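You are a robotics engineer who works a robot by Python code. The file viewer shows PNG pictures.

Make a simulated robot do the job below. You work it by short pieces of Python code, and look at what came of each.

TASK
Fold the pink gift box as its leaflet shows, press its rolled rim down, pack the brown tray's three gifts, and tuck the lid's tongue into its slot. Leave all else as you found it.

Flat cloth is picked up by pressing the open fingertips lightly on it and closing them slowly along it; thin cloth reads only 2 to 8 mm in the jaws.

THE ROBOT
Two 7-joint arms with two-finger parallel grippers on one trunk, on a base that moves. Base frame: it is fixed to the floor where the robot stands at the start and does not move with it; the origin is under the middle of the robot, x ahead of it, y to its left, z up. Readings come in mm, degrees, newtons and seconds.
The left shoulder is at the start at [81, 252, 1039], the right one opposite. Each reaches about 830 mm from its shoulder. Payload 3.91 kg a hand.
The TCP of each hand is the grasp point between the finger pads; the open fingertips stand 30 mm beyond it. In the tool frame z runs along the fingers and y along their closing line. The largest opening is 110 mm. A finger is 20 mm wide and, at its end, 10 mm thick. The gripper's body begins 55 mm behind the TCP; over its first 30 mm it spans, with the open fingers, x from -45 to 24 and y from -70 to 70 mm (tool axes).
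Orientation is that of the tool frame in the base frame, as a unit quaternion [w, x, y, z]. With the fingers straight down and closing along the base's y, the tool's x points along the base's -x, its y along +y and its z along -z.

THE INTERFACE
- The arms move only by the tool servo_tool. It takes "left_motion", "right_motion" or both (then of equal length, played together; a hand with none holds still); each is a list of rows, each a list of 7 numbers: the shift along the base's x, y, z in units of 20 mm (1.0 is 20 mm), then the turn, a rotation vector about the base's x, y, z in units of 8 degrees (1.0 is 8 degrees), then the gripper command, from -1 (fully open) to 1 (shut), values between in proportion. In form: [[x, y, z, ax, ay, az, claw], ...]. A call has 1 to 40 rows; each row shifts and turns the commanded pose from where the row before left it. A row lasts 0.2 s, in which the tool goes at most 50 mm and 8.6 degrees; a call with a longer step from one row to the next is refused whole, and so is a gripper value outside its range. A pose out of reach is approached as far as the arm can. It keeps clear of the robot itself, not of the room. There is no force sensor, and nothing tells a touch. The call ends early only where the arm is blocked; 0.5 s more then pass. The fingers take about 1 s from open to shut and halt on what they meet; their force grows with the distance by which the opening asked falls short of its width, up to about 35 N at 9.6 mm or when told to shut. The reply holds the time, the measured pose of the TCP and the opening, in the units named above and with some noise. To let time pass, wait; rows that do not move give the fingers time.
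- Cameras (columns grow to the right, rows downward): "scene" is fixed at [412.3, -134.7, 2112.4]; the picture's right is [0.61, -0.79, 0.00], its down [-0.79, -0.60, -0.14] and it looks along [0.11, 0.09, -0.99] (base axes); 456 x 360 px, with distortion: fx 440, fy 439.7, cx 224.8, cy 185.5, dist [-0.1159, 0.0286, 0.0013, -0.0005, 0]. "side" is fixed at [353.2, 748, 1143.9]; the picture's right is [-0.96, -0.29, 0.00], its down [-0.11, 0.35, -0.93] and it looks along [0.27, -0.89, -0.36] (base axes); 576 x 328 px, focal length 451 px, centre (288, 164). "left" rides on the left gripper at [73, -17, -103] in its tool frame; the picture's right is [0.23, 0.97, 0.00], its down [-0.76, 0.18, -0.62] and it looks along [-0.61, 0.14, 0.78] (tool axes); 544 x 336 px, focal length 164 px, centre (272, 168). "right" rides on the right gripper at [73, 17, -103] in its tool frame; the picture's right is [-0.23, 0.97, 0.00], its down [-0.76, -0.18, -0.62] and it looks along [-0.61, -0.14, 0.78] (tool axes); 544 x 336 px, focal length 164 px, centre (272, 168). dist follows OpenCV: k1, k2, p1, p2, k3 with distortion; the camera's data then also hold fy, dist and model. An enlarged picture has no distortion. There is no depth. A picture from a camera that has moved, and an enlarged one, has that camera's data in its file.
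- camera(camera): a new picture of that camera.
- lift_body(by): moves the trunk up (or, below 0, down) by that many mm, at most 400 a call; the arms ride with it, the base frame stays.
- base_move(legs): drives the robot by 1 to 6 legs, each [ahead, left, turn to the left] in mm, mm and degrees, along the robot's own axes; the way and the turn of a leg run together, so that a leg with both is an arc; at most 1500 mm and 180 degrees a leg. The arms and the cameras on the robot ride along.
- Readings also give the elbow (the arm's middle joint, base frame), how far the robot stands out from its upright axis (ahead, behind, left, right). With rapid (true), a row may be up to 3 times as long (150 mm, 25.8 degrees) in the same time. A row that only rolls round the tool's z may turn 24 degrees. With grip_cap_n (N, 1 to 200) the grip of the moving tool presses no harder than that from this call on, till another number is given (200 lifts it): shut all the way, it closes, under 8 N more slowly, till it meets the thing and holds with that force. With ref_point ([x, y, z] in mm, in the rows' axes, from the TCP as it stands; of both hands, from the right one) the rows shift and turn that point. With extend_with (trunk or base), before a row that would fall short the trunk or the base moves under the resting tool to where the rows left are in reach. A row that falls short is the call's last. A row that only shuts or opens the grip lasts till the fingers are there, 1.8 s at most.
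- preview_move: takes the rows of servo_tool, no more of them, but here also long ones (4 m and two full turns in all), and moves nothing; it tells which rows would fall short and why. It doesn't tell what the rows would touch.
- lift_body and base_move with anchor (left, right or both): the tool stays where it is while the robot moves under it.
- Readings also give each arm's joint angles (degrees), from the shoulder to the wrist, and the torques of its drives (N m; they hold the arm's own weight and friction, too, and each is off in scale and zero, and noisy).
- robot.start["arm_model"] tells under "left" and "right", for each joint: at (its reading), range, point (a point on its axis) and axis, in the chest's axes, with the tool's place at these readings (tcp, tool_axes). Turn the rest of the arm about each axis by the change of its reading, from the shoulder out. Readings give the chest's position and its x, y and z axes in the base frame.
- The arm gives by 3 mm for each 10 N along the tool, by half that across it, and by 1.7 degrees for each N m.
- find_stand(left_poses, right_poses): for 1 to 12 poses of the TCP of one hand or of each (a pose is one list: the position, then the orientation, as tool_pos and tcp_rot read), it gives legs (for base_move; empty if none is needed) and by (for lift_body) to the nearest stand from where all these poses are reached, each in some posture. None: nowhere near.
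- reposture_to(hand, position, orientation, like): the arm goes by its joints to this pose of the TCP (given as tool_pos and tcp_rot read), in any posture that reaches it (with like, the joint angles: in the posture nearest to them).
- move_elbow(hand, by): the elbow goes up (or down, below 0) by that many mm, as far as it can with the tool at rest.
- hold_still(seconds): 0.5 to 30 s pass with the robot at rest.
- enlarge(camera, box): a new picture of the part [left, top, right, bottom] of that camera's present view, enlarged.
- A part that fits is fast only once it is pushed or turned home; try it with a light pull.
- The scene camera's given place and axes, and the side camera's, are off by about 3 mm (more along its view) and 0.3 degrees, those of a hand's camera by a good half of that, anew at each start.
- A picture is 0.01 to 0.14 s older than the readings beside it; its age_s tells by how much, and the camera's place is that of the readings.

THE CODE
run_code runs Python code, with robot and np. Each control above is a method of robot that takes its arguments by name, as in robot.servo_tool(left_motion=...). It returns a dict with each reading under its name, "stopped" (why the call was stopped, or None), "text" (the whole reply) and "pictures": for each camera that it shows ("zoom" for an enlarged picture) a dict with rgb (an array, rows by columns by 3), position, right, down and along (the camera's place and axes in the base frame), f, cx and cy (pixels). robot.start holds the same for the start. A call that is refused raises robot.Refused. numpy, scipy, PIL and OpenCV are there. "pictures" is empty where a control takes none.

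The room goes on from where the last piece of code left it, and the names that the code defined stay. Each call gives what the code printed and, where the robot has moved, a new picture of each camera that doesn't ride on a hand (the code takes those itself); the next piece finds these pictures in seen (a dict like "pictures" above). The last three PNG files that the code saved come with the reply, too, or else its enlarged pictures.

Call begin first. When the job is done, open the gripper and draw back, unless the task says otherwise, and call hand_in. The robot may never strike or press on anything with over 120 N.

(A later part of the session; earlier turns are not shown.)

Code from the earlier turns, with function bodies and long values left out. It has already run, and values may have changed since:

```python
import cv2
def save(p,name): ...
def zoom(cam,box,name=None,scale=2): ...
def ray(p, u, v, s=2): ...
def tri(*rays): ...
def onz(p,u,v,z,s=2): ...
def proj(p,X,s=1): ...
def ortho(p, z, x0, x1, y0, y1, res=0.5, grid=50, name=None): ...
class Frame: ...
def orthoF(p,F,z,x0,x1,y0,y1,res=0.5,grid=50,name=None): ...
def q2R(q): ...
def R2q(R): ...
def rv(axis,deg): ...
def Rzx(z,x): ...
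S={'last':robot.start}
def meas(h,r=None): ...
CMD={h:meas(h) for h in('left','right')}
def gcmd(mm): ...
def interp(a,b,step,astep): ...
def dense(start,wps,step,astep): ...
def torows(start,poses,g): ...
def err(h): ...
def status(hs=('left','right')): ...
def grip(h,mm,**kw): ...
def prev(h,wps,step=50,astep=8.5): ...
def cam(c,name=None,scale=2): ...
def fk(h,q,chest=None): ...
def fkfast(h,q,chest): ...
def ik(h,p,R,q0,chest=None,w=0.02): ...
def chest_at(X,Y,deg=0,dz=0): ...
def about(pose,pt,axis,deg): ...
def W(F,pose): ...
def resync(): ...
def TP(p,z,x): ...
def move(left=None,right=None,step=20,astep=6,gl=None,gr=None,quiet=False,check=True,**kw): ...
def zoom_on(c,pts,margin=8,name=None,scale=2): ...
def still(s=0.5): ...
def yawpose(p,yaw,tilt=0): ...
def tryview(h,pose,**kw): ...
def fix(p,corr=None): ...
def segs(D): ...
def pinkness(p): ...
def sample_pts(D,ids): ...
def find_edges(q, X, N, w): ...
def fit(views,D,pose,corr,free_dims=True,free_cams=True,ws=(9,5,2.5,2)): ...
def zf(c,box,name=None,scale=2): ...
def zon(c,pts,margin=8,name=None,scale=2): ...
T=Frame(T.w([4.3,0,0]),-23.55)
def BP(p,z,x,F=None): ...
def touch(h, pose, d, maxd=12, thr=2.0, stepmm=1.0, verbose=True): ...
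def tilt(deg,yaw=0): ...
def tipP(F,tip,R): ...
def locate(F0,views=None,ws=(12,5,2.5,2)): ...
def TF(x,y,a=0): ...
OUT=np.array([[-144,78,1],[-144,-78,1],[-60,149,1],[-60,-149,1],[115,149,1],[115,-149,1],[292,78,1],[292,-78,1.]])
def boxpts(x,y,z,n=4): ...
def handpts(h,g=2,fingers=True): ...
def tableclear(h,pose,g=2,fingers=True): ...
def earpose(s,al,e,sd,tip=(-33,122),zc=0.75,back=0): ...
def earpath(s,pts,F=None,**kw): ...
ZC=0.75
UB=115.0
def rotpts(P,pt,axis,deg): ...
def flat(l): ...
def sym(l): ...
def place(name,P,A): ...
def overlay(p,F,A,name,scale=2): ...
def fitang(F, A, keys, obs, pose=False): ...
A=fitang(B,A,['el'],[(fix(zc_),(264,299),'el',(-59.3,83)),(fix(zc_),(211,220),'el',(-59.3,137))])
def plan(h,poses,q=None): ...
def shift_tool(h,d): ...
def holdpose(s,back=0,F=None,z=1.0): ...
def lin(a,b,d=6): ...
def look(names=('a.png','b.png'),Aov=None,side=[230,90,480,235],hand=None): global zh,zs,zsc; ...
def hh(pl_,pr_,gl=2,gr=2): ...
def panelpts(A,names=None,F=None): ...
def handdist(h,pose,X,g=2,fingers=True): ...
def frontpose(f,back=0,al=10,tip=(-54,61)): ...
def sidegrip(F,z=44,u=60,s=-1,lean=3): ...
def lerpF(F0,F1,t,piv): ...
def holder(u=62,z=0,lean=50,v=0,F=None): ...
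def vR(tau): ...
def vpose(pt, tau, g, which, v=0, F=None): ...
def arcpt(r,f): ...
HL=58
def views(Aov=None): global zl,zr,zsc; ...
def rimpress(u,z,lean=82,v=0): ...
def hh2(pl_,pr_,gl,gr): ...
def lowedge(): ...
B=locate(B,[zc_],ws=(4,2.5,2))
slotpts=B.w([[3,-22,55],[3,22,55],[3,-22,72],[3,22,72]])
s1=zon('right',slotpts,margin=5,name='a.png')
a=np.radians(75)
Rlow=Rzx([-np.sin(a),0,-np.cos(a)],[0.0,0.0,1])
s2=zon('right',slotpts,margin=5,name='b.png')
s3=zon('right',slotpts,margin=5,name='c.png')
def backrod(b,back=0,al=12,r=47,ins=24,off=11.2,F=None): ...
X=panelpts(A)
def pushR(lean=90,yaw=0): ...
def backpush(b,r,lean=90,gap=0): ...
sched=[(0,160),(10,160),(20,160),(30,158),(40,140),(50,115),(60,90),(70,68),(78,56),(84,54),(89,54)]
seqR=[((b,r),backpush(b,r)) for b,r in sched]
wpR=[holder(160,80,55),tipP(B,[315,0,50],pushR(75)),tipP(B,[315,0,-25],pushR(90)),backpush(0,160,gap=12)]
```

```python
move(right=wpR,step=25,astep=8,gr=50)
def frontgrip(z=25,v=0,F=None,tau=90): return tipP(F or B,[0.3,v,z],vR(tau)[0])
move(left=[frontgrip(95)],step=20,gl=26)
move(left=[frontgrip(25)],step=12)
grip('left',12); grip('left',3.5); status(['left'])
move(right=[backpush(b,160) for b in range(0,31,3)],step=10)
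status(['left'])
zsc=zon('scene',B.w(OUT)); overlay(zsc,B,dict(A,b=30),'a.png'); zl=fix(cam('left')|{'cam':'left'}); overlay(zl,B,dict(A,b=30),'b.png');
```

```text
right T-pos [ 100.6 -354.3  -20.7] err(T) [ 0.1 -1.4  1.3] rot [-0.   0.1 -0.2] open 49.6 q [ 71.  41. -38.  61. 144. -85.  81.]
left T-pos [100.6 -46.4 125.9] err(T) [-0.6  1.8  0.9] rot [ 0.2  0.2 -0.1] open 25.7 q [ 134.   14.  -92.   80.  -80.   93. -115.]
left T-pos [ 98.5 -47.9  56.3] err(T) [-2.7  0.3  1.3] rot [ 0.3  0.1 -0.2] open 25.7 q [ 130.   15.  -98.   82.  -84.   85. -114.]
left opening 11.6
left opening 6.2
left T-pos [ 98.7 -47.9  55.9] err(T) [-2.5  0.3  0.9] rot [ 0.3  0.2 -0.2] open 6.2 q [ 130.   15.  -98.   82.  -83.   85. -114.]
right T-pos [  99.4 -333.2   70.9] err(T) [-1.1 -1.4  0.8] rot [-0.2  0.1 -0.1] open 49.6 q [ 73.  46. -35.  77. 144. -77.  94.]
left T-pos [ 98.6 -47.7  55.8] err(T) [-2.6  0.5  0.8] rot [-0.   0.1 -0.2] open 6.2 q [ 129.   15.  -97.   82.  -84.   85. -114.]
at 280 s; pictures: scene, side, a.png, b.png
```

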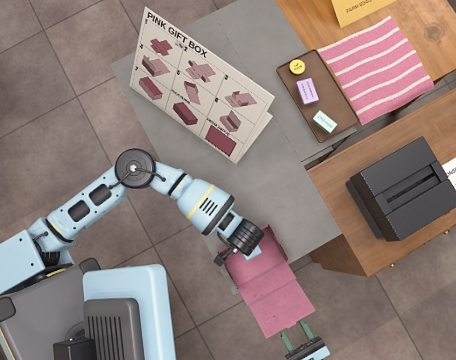

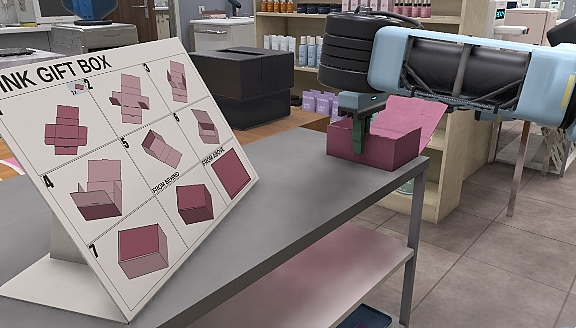

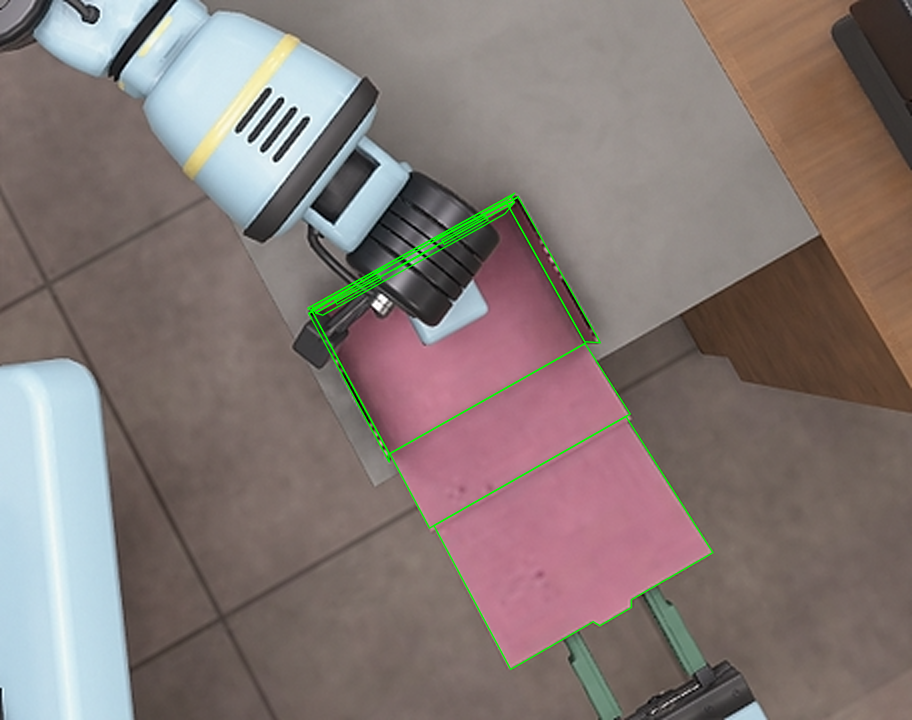

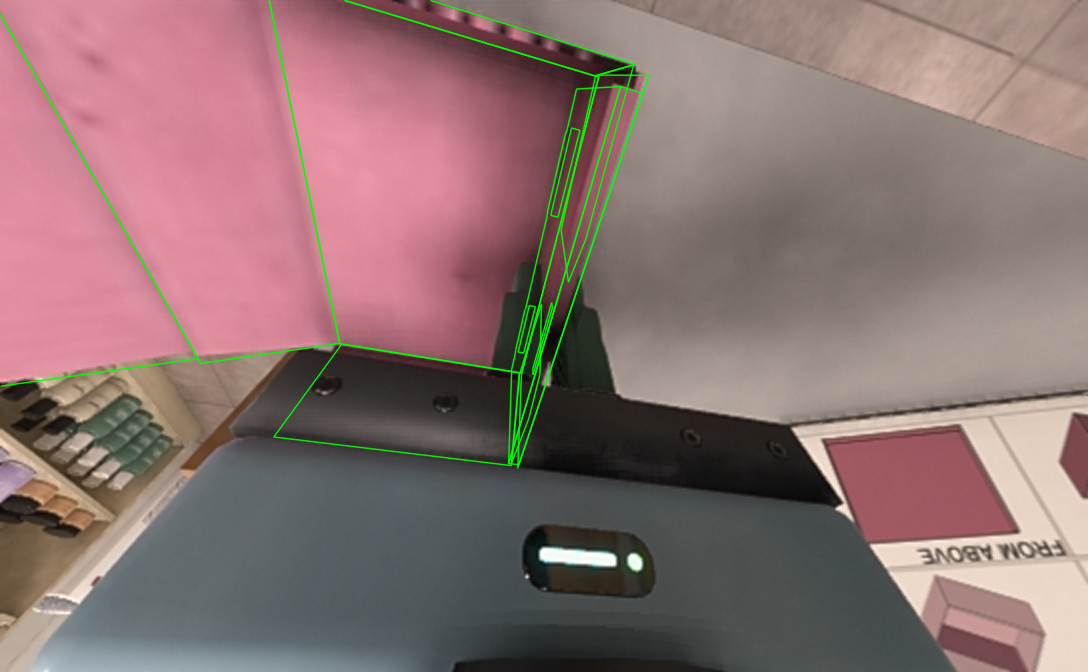

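```python
move(right=[backpush(b,r) for b,r in sched[4:-1]]+[backpush(87,54)],step=8)
status(['left']); print(S['last']['right_joint torques'])
zsc=zon('scene',B.w(OUT[2:6].tolist()+[[200,80,0],[200,-80,0],[115,0,180]])); overlay(zsc,B,dict(A,b=87),'a.png'); zl=fix(cam('left')|{'cam':'left'}); overlay(zl,B,dict(A,b=87),'b.png'); zs=zf('side',[310,70,460,180]); overlay(zs,B,dict(A,b=87),'c.png');
```

```text
right T-pos [ 101.  -197.1   45.8] err(T) [ 0.2 -0.7  1.2] rot [-0.2  0.2 -0.2] open 49.6 q [ 73.  35. -42.  83. 136. -62.  97.]
left T-pos [ 98.4 -47.5  55.9] err(T) [-2.8  0.7  0.9] rot [-0.   0.1 -0.2] open 6.5 q [ 129.   15.  -97.   82.  -84.   85. -114.]
[11.49, 4.79, 2.83, 4.2, 0.7, 0.14, 0.02]
at 284 s; pictures: scene, side, a.png, b.png, c.png
```

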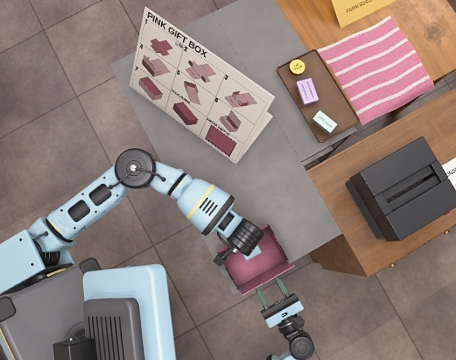

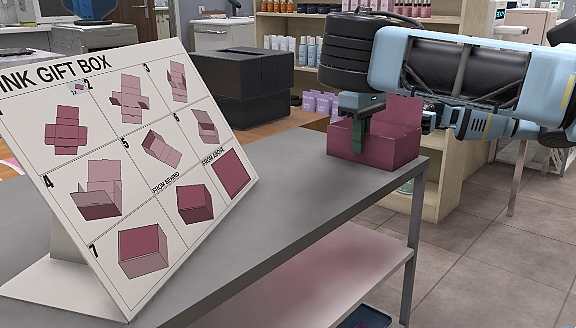

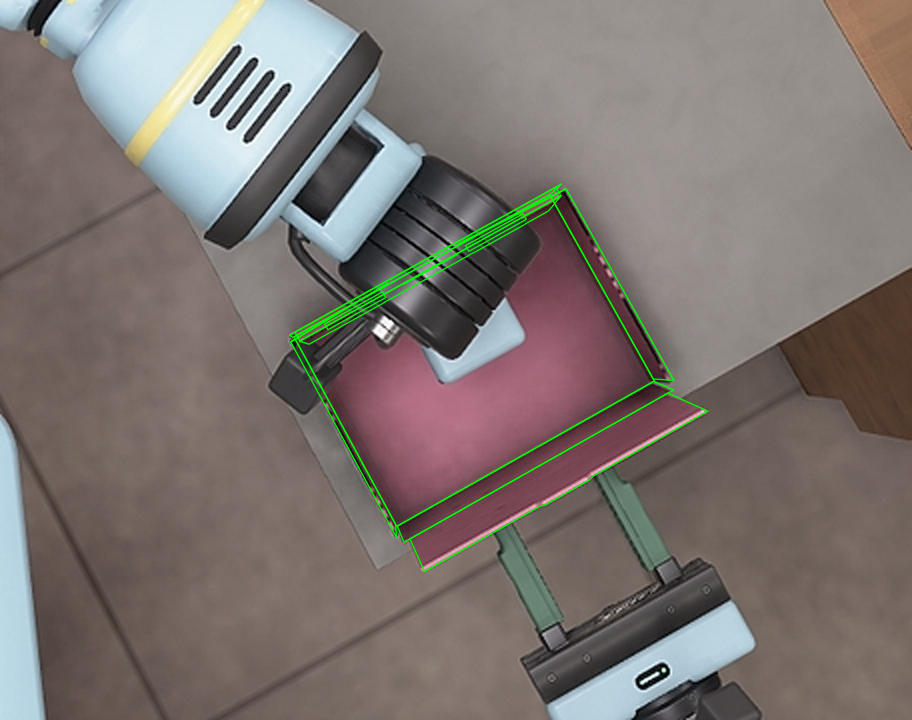

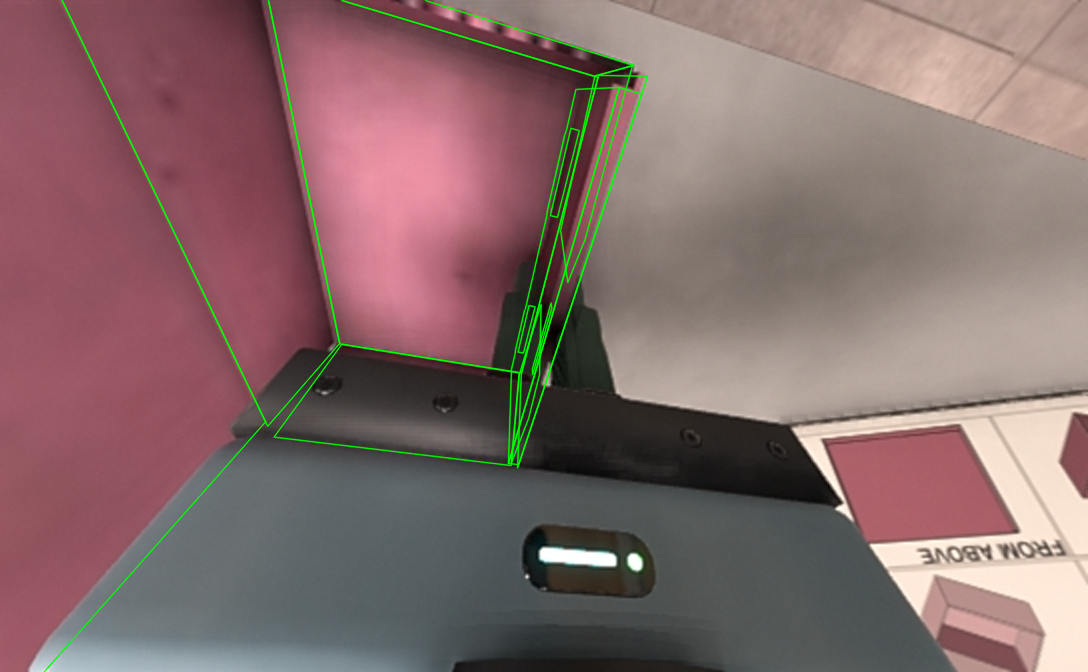

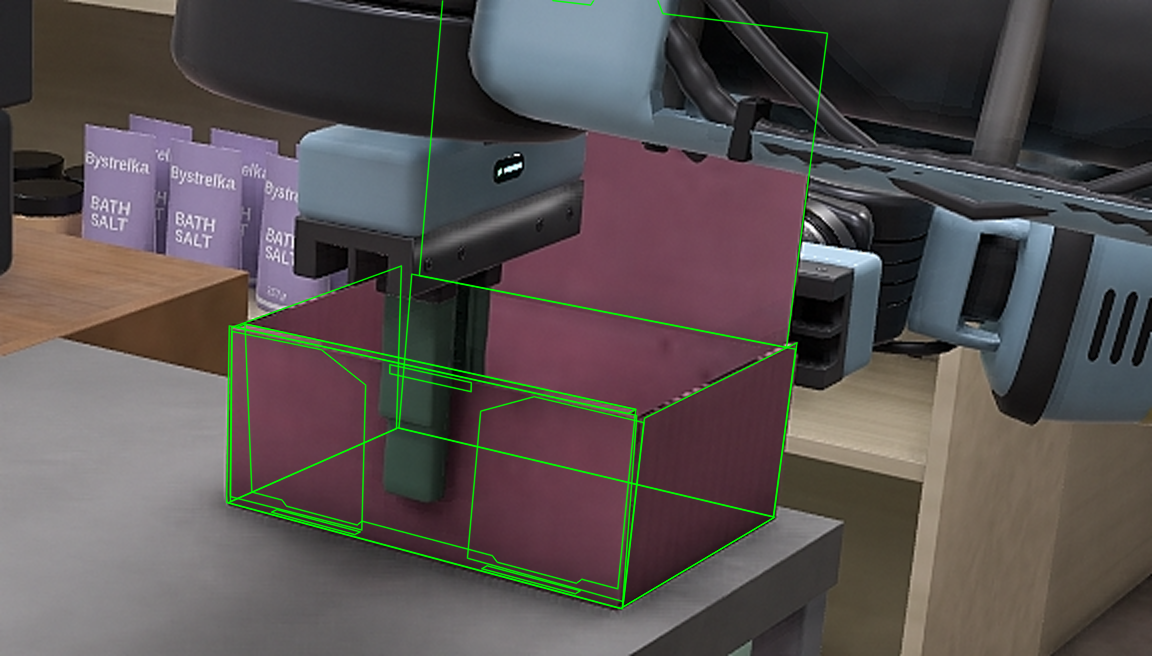

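```python
def backpush(b,r,lean=90,gap=0):
    R=pushR(lean); bb=np.radians(b)
    pt=np.array([UB+r*np.cos(bb),0,ZC+r*np.sin(bb)])+(0.75+gap)*np.array([np.sin(bb),0,-np.cos(bb)])
    return tipP(B,pt-10*R[:,0],R)
for b in(90,92,94,96):
    r=move(right=[backpush(b,54)]*2,quiet=True); print(b,err('right')[0]@B.R,err('left')[0]@B.R,r['right_joint torques'],r['left_opening'])
zsc=zon('scene',B.w([[0,90,0],[0,-90,0],[150,90,0],[150,-90,0],[115,0,180]])); overlay(zsc,B,dict(A,b=96),'a.png'); save(cv2.resize(zsc['rgb'],None,fx=2,fy=2,interpolation=cv2.INTER_CUBIC),'b.png'); cam('right','c.png');
```

```text
90 [ 1.1 -0.8  0.9] [-0.7 -2.8  0.9] [11.73, 4.55, 2.9, 4.13, 0.77, 0.12, 0.02] 6.5
92 [1.  0.2 0.2] [-1.1 -2.3  0.3] [11.79, 3.76, 2.84, 3.91, 0.78, 0.18, -0.08] 6.5
94 [ 2.2 -0.   1.5] [-2.4 -1.8 -0.3] [11.87, 2.39, 2.53, 4.26, 0.83, 0.16, -0.03] 6.3
96 [ 3.8 -0.3  1.7] [-2.6 -1.9 -0.3] [11.1, 2.66, 2.29, 5.13, 0.84, 0.18, 0.01] 6.3
at 287 s; pictures: scene, side, a.png, b.png, c.png
```

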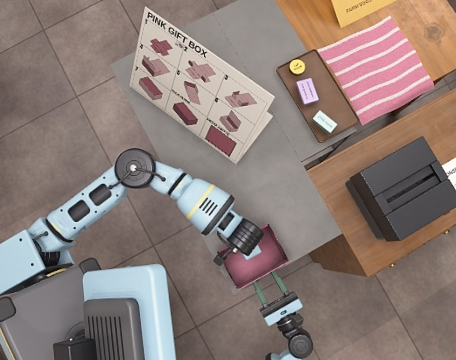

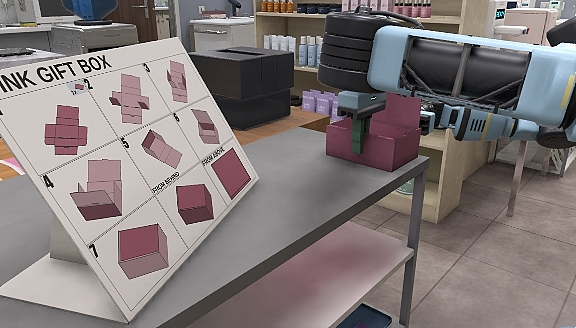

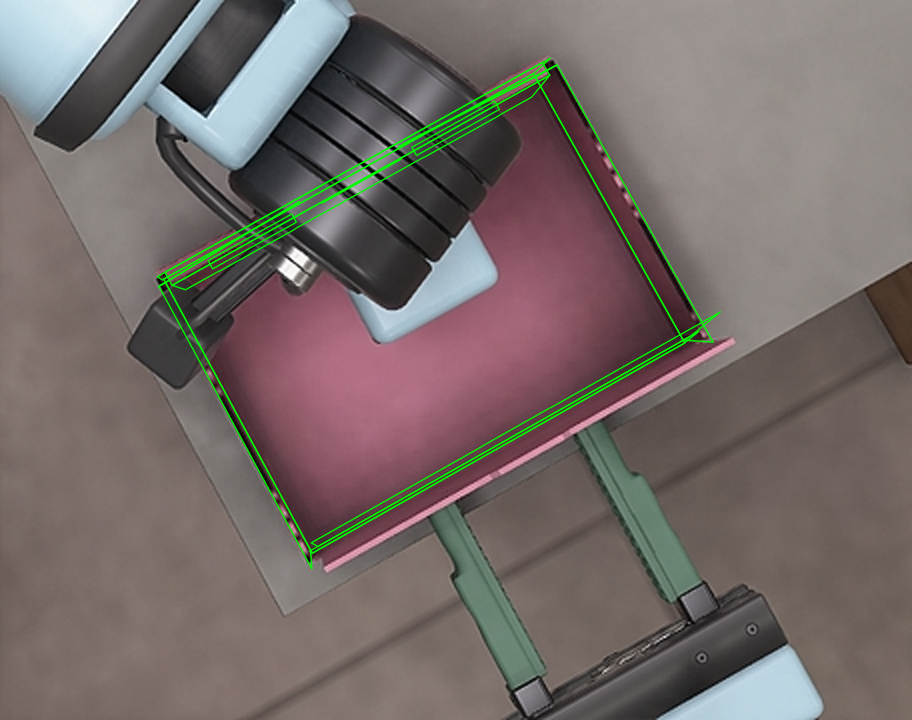

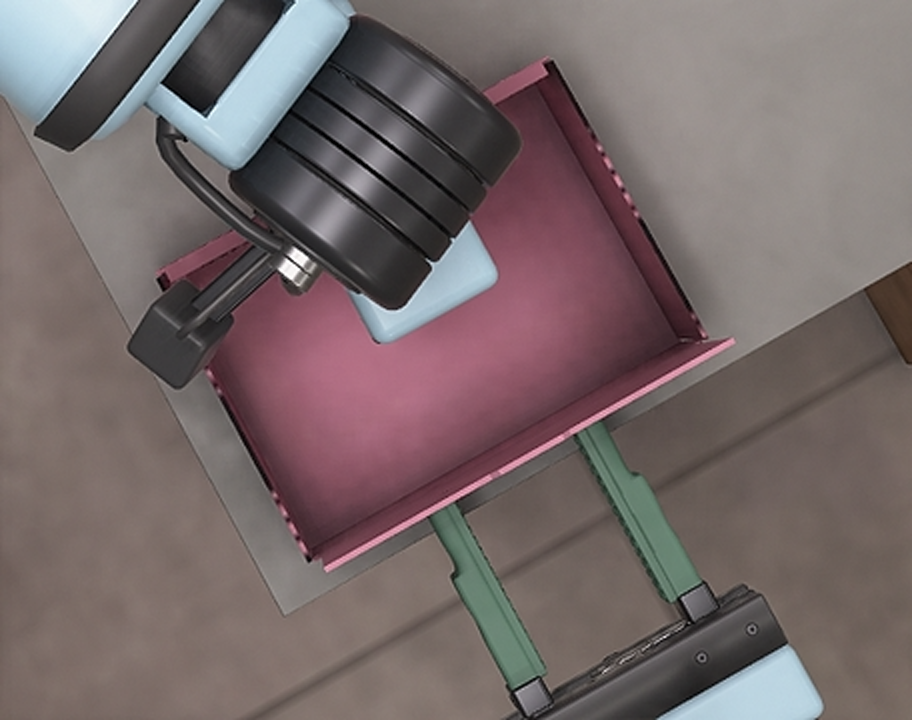

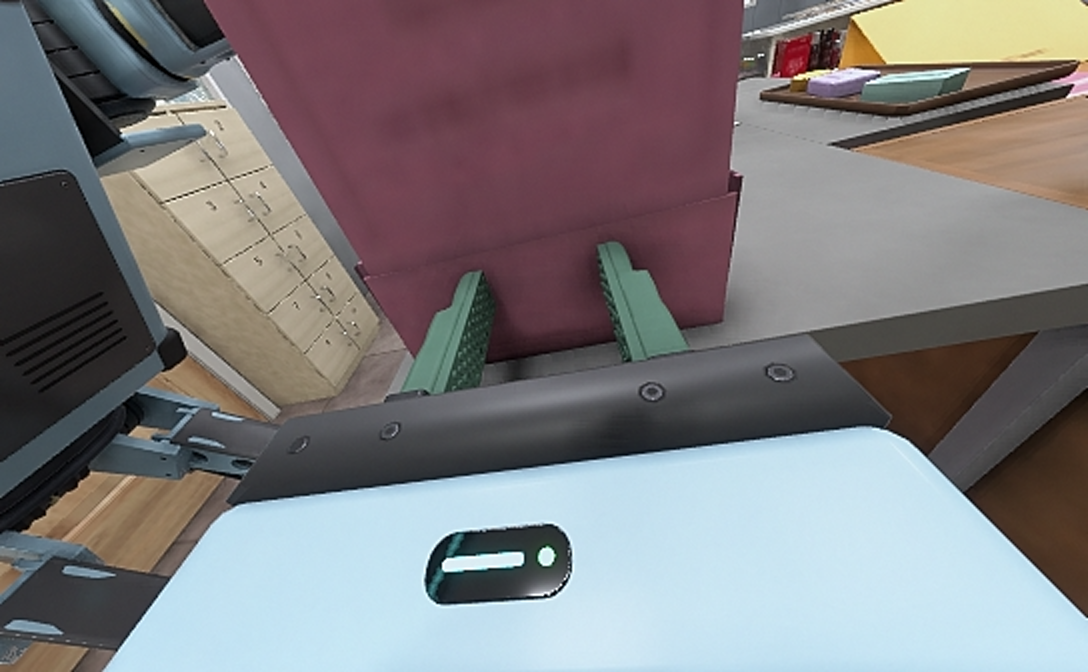

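```python
move(right=[backpush(b,54) for b in(90,80,70,60,52)]+[tipP(B,[215,0,40],pushR(90)),tipP(B,[290,0,70],pushR(80))],step=10)
grip('left',28)
move(left=[frontgrip(100),vpose((-110,120),60,30,'N',v=-120)],step=20)
gz=zf('scene',[280,50,350,140],'a.png')
gr_=zon('right',T.w([[440,90,0],[560,90,40],[440,390,0],[560,390,40]]),name='b.png')
A['b']=53
zsc=zon('scene',B.w(OUT[2:].tolist())); overlay(zsc,B,A,'c.png')
print(S['last']['stands out'])
```

```text
right T-pos [ 102.2 -367.5   76. ] err(T) [ 1.8 -0.   0.8] rot [0.  0.  0.2] open 49.6 q [ 77.  50. -36.  76. 138. -81.  98.]
left opening 28.4
left T-pos [-17.7  66.5 155.5] err(T) [0.8 2.1 2. ] rot [-0.1  0.  -0.2] open 28.4 q [ 126.   56.  -78.  121.  -69.   74. -115.]
[617.0, 316.0, 580.0, 573.0]
at 295 s; pictures: scene, side, a.png, b.png, c.png
```

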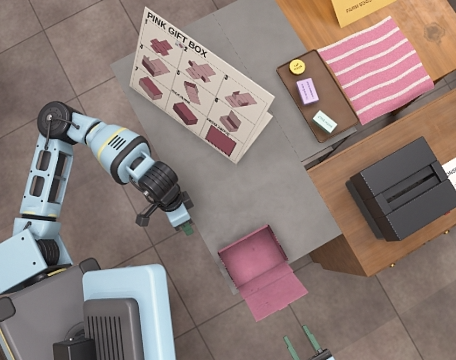

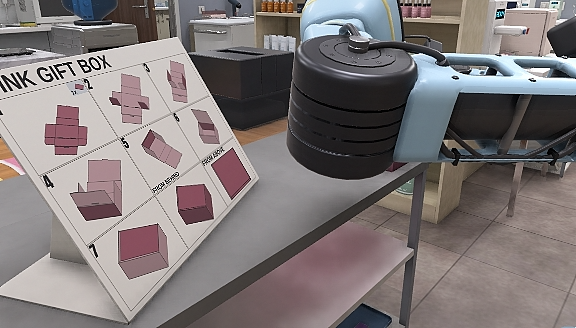

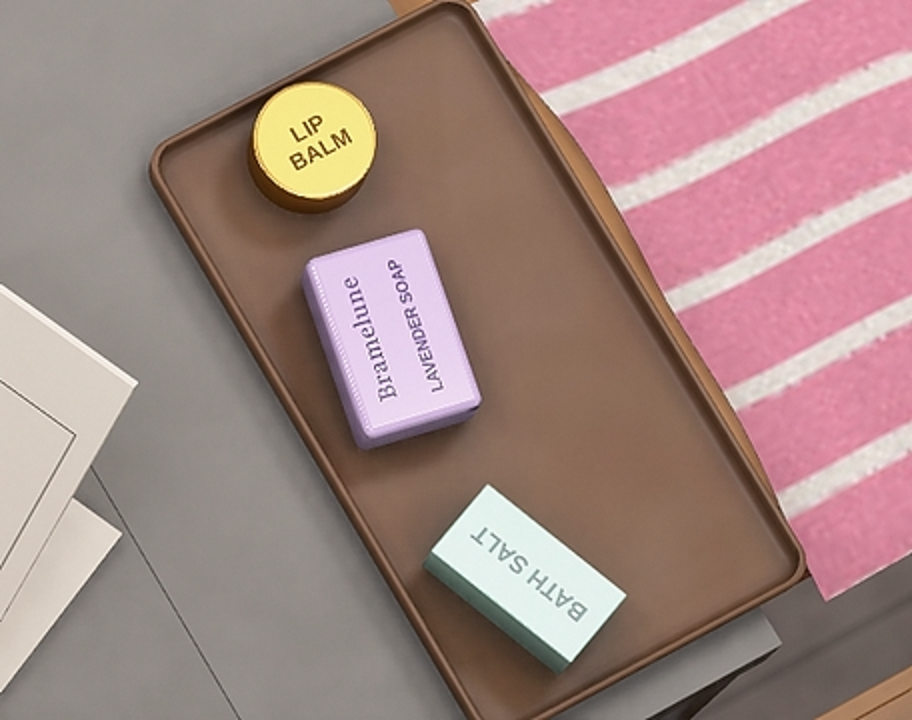

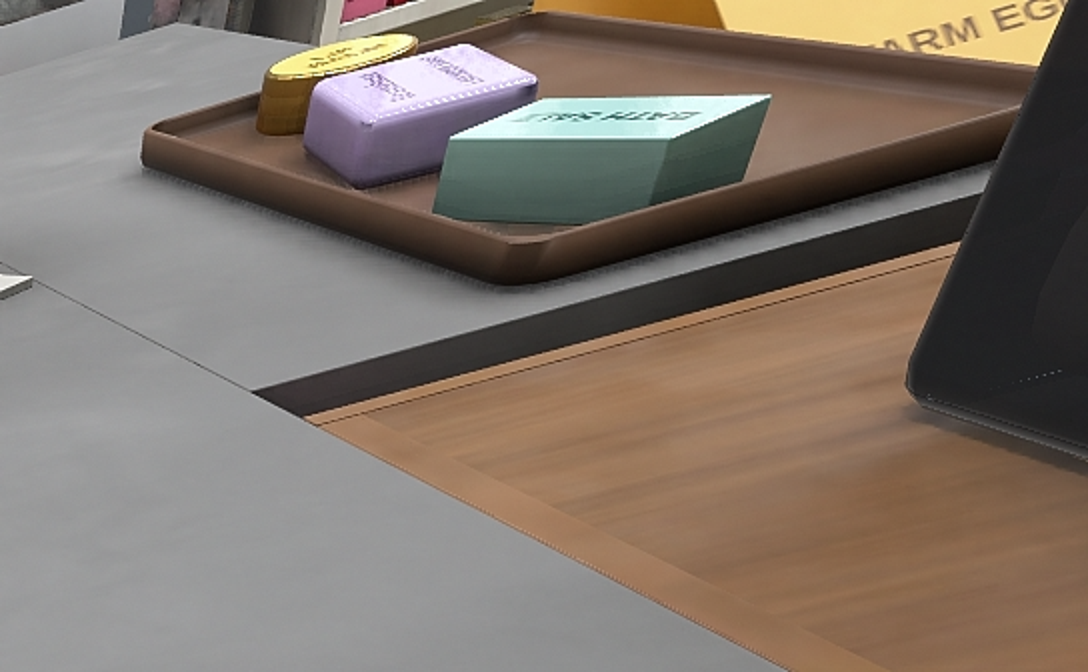

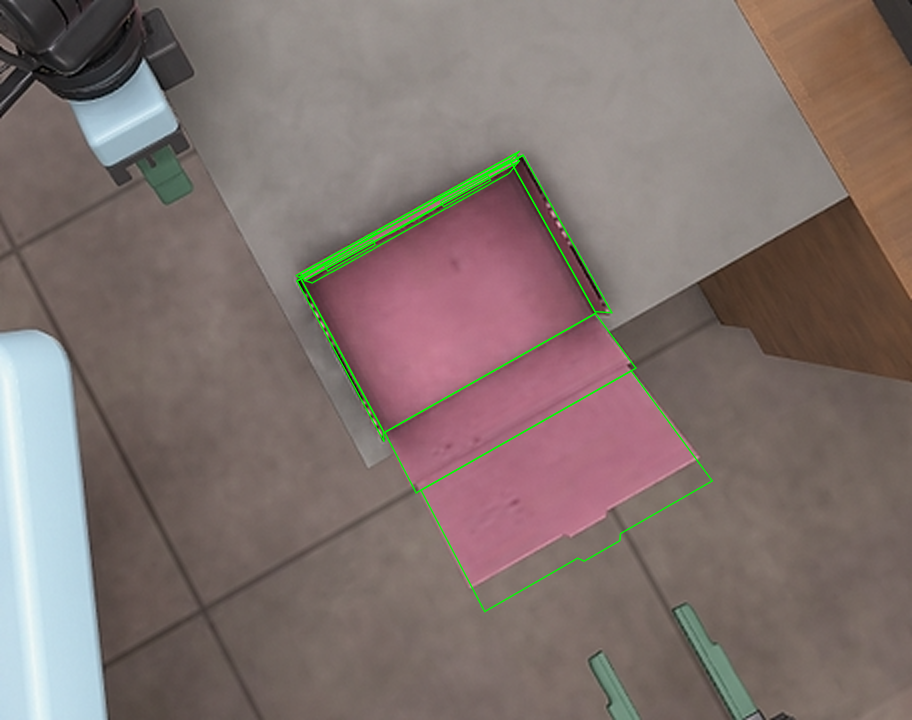

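```python
A=fitang(B,A,['b'],[(zsc,(472,586),'lid',(290.1,-77.1)),(zsc,(699,458),'lid',(290.1,77.1))])
def tr(a,b):
    x,e=tri(ray(gz,*a),ray(gr_,*b)); print(T.l(x),e); return T.l(x)
print('salt'); sa=[tr(*x) for x in[((430,552),(450,138)),((569,663),(667,139)),((627,595),(772,95)),((488,484),(539,99))]]; tr((423,566),(434,211))
print('soap'); so=[tr(*x) for x in[((308,260),(316,85)),((424,229),(472,44)),((482,404),(537,77)),((368,436),(368,125))]]; tr((363,449),(357,187))
print('balm'); ba=tr((315,140),(343,56)); print([T.l(onz(gz,u,v,800+ba[2])) for u,v in[(254,140),(377,140),(315,82),(315,198)]])
print('tray'); tr((152,165),(147,130))
for q in(sa,so):
    q=np.array(q); print(q.mean(0),[round(float(np.linalg.norm(q[i]-q[i-1])),1) for i in range(4)],[round(float(np.degrees(np.arctan2(*(q[i]-q[i-1])[1::-1]))),1) for i in range(4)])
def fs(h,poses):
    r=robot.find_stand(**{h+'_poses':[[float(x) for x in p[0]]+R2q(p[1]) for p in poses]}); print(r['text']); return r
for tl in(0,25,45):
    print('tilt',tl); fs('right',[tipP(T,[505,335,10],tilt(tl,25)),tipP(T,[505,335,80],tilt(tl,25))])
```

```text
{'b': 59.8} miss [1.  1.5] 
salt
[465.4 164.8  21.2] [0.5, 0.5]
[489.5 100.5  21.4] [0.1, 0.1]
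[523.2 112.9  21.6] [0.0, 0.0]
[498.3 177.8  21.7] [0.4, 0.4]
[465.7 164.1   4. ] [0.4, 0.4]
soap
[484.2 291.3  19.7] [0.2, 0.2]
[530.6 280.1  20.3] [0.1, 0.1]
[513.2 207.   21.1] [0.3, 0.3]
[468.  217.7  19.3] [0.3, 0.3]
[468.7 217.4   3.5] [0.4, 0.4]
balm
[512.8 333.5  17.9] [0.4, 0.4]
[array([491.1, 345.4,  17.9]), array([534. , 321.8,  17.9]), array([524.7, 354.7,  17.9]), array([500.1, 312.8,  17.9])]
tray
[453.7 358.8   8.6] [0.4, 0.4]
[494.1 139.   21.5] [35.3, 68.6, 35.9, 69.5] [-158.4, -69.5, 20.2, 111.0]
[499.  249.   20.1] [75.3, 47.7, 75.1, 46.4] [77.6, -13.6, -103.4, 166.6]
tilt 0
legs: [[600.0, 1050.0, 0.0]]
by: 0.0
tilt 25
legs: [[150.0, 225.0, 0.0], [0.0, 0.0, 60.0]]
by: 0.0
tilt 45
legs: [[150.0, 375.0, 0.0], [0.0, 0.0, 30.0]]
by: 0.0
at 295 s; pictures: scene, side
```

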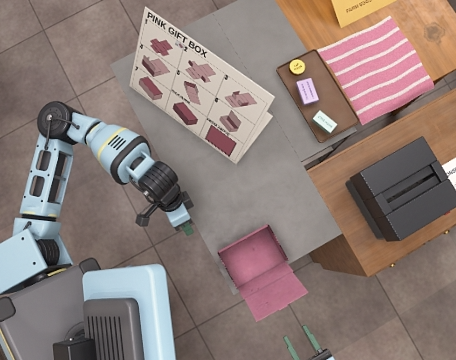

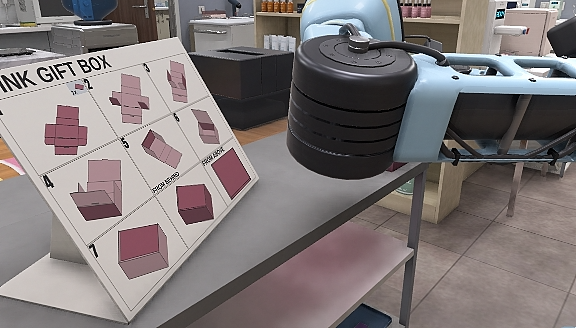

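```python
orthoF(zf('scene',[262,35,372,155]),T,10,420,640,50,400,res=0.35,grid=20,name='a.png')
LF=[T.l(x) for x in([641,-6,800],[792,-5,1061],[792,415,1061],[638,415,800])]; print(LF)
s_,t_=np.meshgrid(np.linspace(0,1,40),np.linspace(0,1,50))
LEAF=(LF[0]+s_.reshape(-1,1)*(LF[1]-LF[0])+t_.reshape(-1,1)*(LF[3]-LF[0]))
LEAF=np.vstack([LEAF,LF[0]+np.linspace(0,1,20)[:,None]*(T.l([832,-4,802])-LF[0])]); LEAFW=T.w(LEAF)
def segd(X,a,b):
    t=np.clip((X-a)@(b-a)/((b-a)@(b-a)),0,1); return np.linalg.norm(X-a-t[:,None]*(b-a),axis=1).min()
def armclear(pts,X=None):
    X=LEAFW if X is None else X
    return round(min(segd(X,pts[1],pts[3])-70,segd(X,pts[3],pts[4])-68,segd(X,pts[4],pts[5])-68))
def pickR(close_deg,lean=0):
    # camera side = close_deg+90 ; leaning toward the camera side
    x=np.array([np.cos(np.radians(close_deg+90)),np.sin(np.radians(close_deg+90)),0]); a=np.radians(lean)
    return Rzx(-np.sin(a)*x-np.cos(a)*np.array([0,0,1]),x)
GIFT={'salt':([494.1,139,8],pickR(110.7)),'soap':([499,249,8],pickR(77)),'balm':([512.5,333.6+2,10],pickR(180,25))}
for st in[(-300,-60,75),(-285,-50,80),(-290,-100,90)]:
    ch=chest_at(*st,dz=-3); print(st,'shoulder',T.l(ch[0]+ch[1]@np.array([20,-252,0])).round(0))
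    q=np.array([110,60,-85,60,95,-90,50.])
    for n,(tip,R) in GIFT.items():
        p=tipP(T,tip,R); q,er,pts=ik('right',*p,q,ch); print('  ',n,q.round(0),round(er,1),'elbow',T.l(pts[3]).round(0),'arm',armclear(pts),'hand',round(handdist('right',p,LEAFW,90)))
```

```text
[array([196.7, 160.2,   0. ]), array([334.7, 221.5, 261. ]), array([166.9, 606.5, 261. ]), array([ 25.7, 545. ,   0. ])]
(-300, -60, 75) shoulder [-36. -48. 236.]
   salt [110.  88. -78.  69.  90. -89.  35.] 0.0 elbow [295. -97. 233.] arm 113 hand 98
   soap [115.  68. -76.  46.  83. -92.  66.] 0.0 elbow [290.  22. 220.] arm 53 hand 96
   balm [110.  66. -68.  40.  97. -73. -44.] 0.0 elbow [287.  31. 207.] arm 61 hand 112
(-285, -50, 80) shoulder [-23. -15. 236.]
   salt [ 99. 101. -73.  77.  96. -84.  36.] 0.0 elbow [300. -99. 258.] arm 113 hand 98
   soap [103.  81. -65.  60.  85. -92.  71.] 0.0 elbow [310.   5. 220.] arm 62 hand 96
   balm [ 99.  80. -63.  55. 100. -70. -38.] 0.0 elbow [309.  10. 213.] arm 73 hand 112
(-290, -100, 90) shoulder [-38. -20. 236.]
   salt [101. 108. -80.  71. 100. -81.  32.] 0.0 elbow [288. -87. 270.] arm 111 hand 98
   soap [101.  88. -68.  52.  90. -89.  67.] 0.0 elbow [294.  18. 232.] arm 53 hand 96
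   balm [ 99.  87. -69.  47. 108. -68. -44.] 0.0 elbow [293.  26. 227.] arm 62 hand 112
at 295 s; pictures: a.png
```

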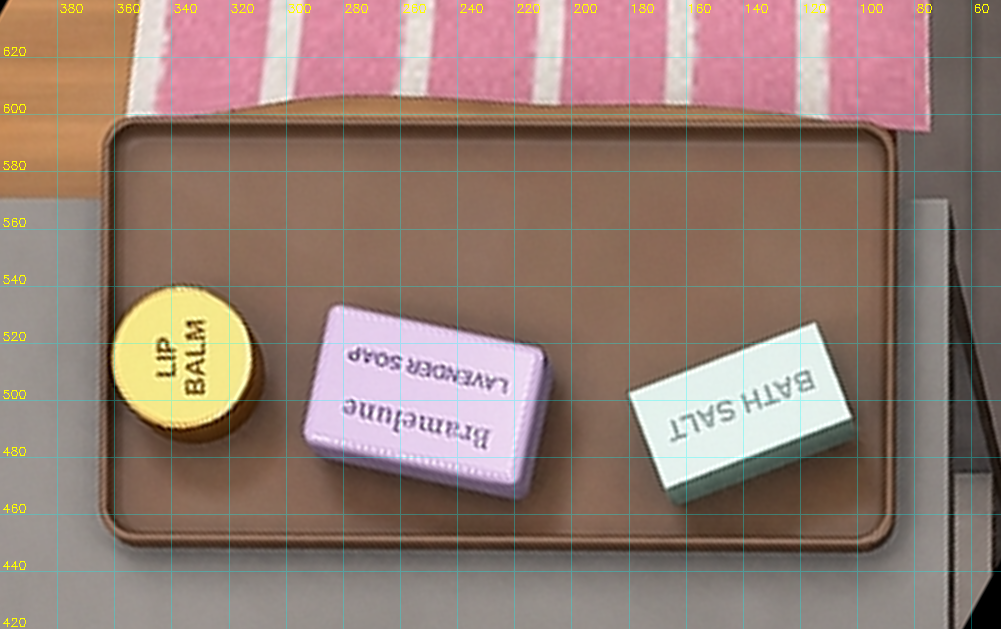

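```python
def robotT():
    x,y,h=S['last']['robot x, y, heading']; return np.r_[T.l([x,y,0])[:2],h-T.deg]
def drive(X,Y,H,**kw):
    c=robotT(); d=rv([0,0,1],-c[2])@np.array([X-c[0],Y-c[1],0]); legs=[]
    if np.hypot(d[0],d[1])>3: legs.append([float(d[0]),float(d[1]),0])
    if abs(H-c[2])>0.8: legs.append([0,0,float(H-c[2])])
    r=robot.base_move(legs=legs,**kw); S['last']=r; resync(); print('robot at',robotT(),'stopped',r['stopped'],'stands out',r['stands out'])
    extra=[l for l in r['text'].split('\n') if not any(l.startswith(k) for k in ('clock','left_','right_','trunk travel','robot x','stands out','chest ','left joints allow','right joints allow'))]
    if extra: print(extra)
def RF():
    x,y,h=S['last']['robot x, y, heading']; return Frame([x,y,800],h)
park=W(RF(),(np.array([120,-610,215.]),tilt(30,-77)))
move(right=[TP([20,-480,150],[0,0.5,-0.85],[0,1,0]),W(RF(),(np.array([330,-560,200.]),tilt(10,-77))),park],step=30,astep=8)
move(left=[W(RF(),(np.array([430,210,90.]),tilt(35,-15)))],step=30,astep=8)
print(T.l(S['last']['right_elbow']),T.l(S['last']['left_elbow']))
drive(-520,-60,0)
drive(-520,-60,77)
status(); print(T.l(S['last']['right_elbow']),T.l(S['last']['left_elbow']))
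```

```text
right T-pos [-341.4 -701.2  213.8] err(T) [ 0.6  0.1 -1.2] rot [-0.1  0.1  0.2] open 49.6 q [122. 146. -59. 134.  85. -98.  63.]
Traceback (most recent call last):
  File "code67", line 15, in <module>
    move(left=[W(RF(),(np.array([430,210,90.]),tilt(35,-15)))],step=30,astep=8)
    ~~~~^^^^^^^^^^^^^^^^^^^^^^^^^^^^^^^^^^^^^^^^^^^^^^^^^^^^^^^^^^^^^^^^^^^^^^^
  File "code15", line 14, in move
    if 'every row is in reach' not in pv['text']: raise RuntimeError('preview: '+pv['text'])
                                                  ^^^^^^^^^^^^^^^^^^^^^^^^^^^^^^^^^^^^^^^^^^
RuntimeError: preview: left hand would fall short: row 6 (row 6: joint 4 at its end (1 is at the shoulder); short by 10.0 mm and 5.0 degrees; the last pose is in reach with the trunk moved by 100.0 mm; with extend_with the robot looks for a place from which the rows are in reach)
at 300 s; pictures: scene, side
```

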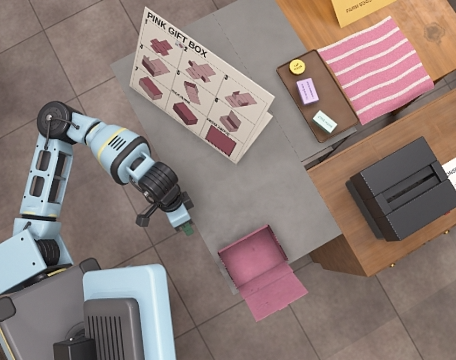

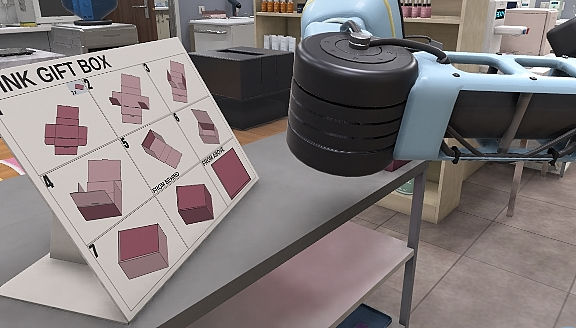

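```python
def parkpose(z=205): return W(RF(),(np.array([235,-620,z]),tilt(22,-70)))
move(right=[parkpose()],step=30,astep=8)
drive(-460,-60,77)
status(); print(T.l(S['last']['right_elbow']),T.l(S['last']['left_elbow']))
zf('side',[0,0,576,328],'a.png');
```

```text
right T-pos [-227.  -712.3  205.6] err(T) [ 0.1 -0.6  0.6] rot [-0.   0.2  0.1] open 49.6 q [113. 125. -57. 122.  88. -99.  67.]
robot at [-458.6  -55.9   76.8] stopped None stands out [490.0, 316.0, 579.0, 656.0]
left T-pos [-506.6  408.   154.7] err(T) [0. 0. 0.] rot [0. 0. 0.] open 28.4 q [ 127.   56.  -79.  121.  -69.   73. -115.]
right T-pos [202.4  26.3 205.5] err(T) [0. 0. 0.] rot [0. 0. 0.] open 49.6 q [114. 125. -57. 122.  87. -99.  67.]
[  46.7 -261.4  283.6] [-891.6  343.1  255.6]
at 306 s; pictures: scene, side, a.png
```

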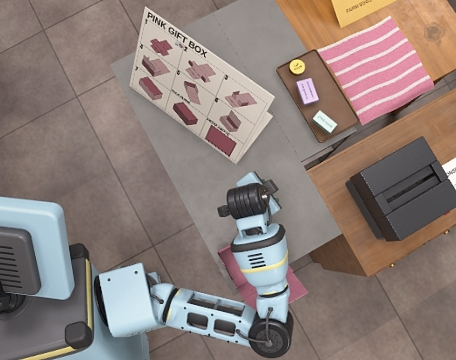

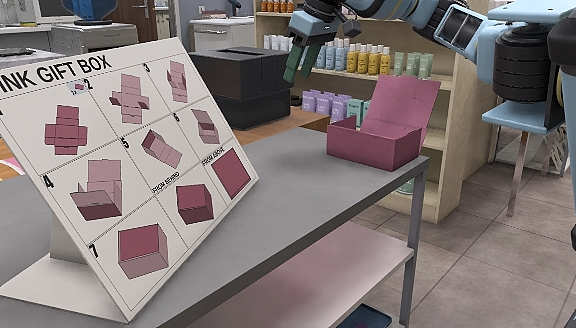

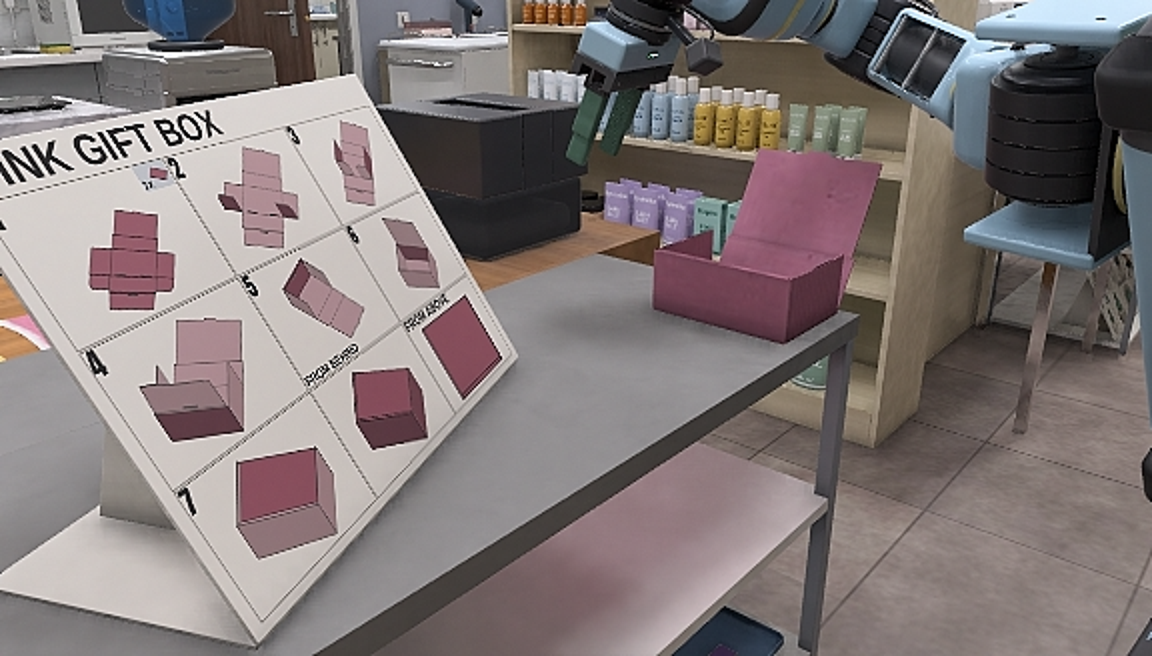

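```python
def armstat():
    pts=fk('right',S['last']['right_joint angles'])[2]
    print('elbow',T.l(pts[3]).round(0),'leaflet clear',armclear(pts),'box clear',armclear(pts,panelpts(A)))
PS=(-297,-55,77)
drive(*PS); armstat()
def gpose(n,dz=0,d=(0,0)):
    tip,R=GIFT[n]; return tipP(T,np.array(tip,float)+[d[0],d[1],dz],R)
move(right=[gpose('salt',100)],step=25,astep=8,gr=82); armstat()
move(right=[gpose('salt',35)],step=15); armstat()
zr=zf('right',[90,0,470,235],'a.png'); zf('side',[330,0,576,200],'b.png');
```

```text
robot at [-298.4  -56.3   76.5] stopped None stands out [490.0, 316.0, 580.0, 655.0]
elbow [ 207. -264.  283.] leaflet clear 175 box clear 53
right T-pos [495.9 140.9 136.6] err(T) [ 1.8  1.9 -1.4] rot [-0.1  0.2 -0.1] open 81.7 q [ 104.   89.  -53.   67.   83. -107.   33.]
elbow [298. -81. 245.] leaflet clear 119 box clear 99
right T-pos [495.3 140.8  72.5] err(T) [ 1.2  1.8 -0.5] rot [-0.2  0.2 -0.2] open 81.7 q [ 96.  92. -59.  70.  90. -94.  35.]
elbow [296. -94. 244.] leaflet clear 110 box clear 99
at 311 s; pictures: scene, side, a.png, b.png
```

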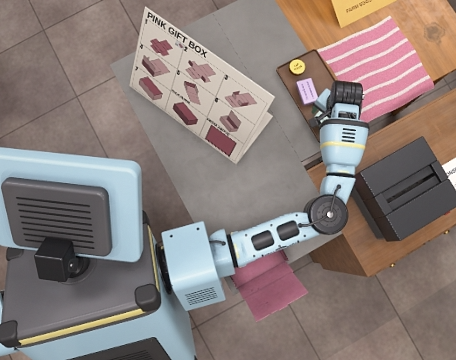

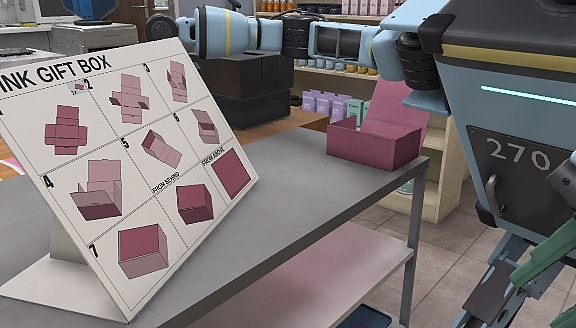

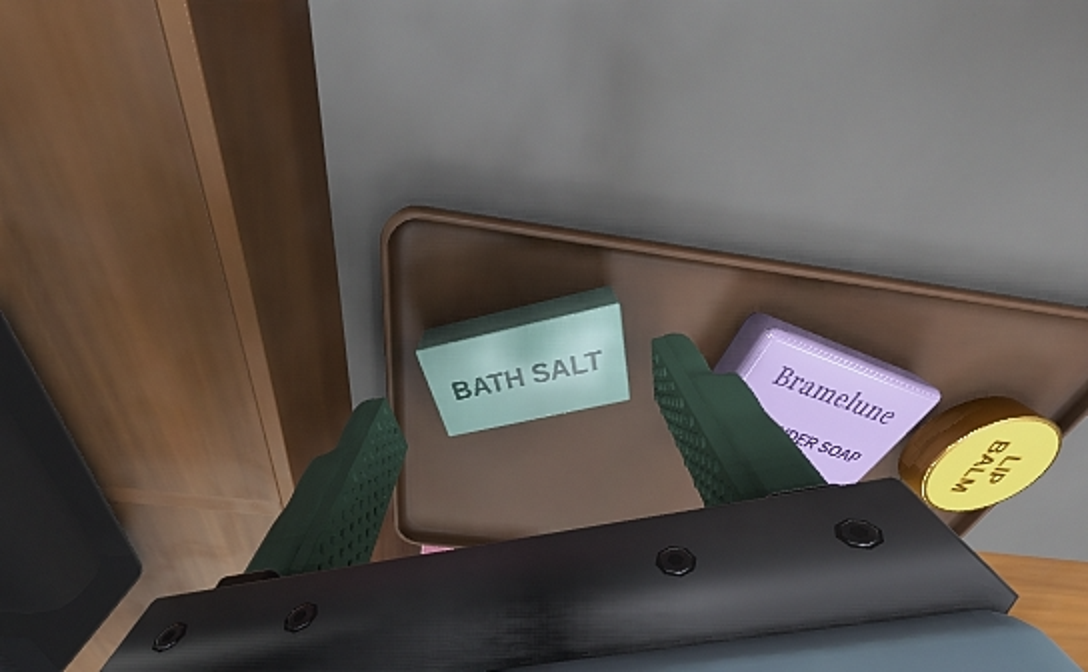

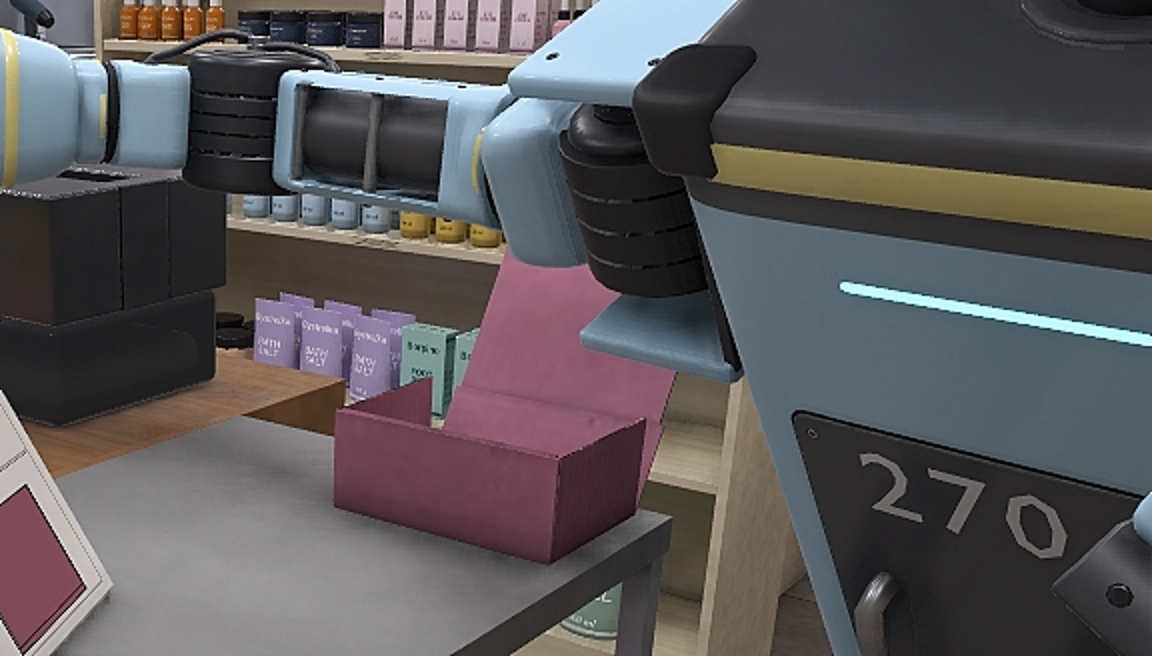

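```python
for a_,b_ in[((430,552),(620,302)),((569,663),(417,350)),((627,595),(450,436)),((488,484),(630,400))]:
    x,e=tri(ray(gz,*a_),ray(zr,*b_)); print(T.l(x),e,T.l(onz(zr,*b_,821.5)))
move(right=[gpose('salt',0,(-1,-1.5))],step=7)
grip('right',0,grip_cap_n=15)
gp=meas('right')
move(right=[gpose('salt',25,(-1,-1.5))],step=8)
move(right=[gpose('salt',90,(-1,-1.5))],step=20)
zr=zf('right',[90,0,470,235],'a.png')
```

```text
[462.6 164.   34.8] [2.4, 2.4] [468.6 168.5  21.5]
[493.4 101.9  16.5] [2.2, 2.2] [493.5 103.3  21.5]
[523.7 114.4  24.3] [2.3, 2.3] [527.3 115.7  21.5]
[489.6 173.   47.4] [0.1, 0.1] [502.8 181.3  21.5]
right T-pos [493.8 138.6  41.9] err(T) [0.7 1.1 3.9] rot [-0.4 -0.3 -0.1] open 81.6 q [ 93.  92. -62.  71.  92. -88.  35.]
right opening 69.3
right T-pos [493.5 138.2  61.5] err(T) [ 0.4  0.7 -1.5] rot [-0.1 -0.   0.2] open 69.3 q [ 94.  93. -60.  71.  91. -91.  35.]
right T-pos [494.3 138.5 126.5] err(T) [ 1.2  1.  -1.5] rot [0.  0.  0.2] open 69.3 q [  99.   91.  -51.   69.   85. -104.   34.]
at 317 s; pictures: scene, side, a.png
```

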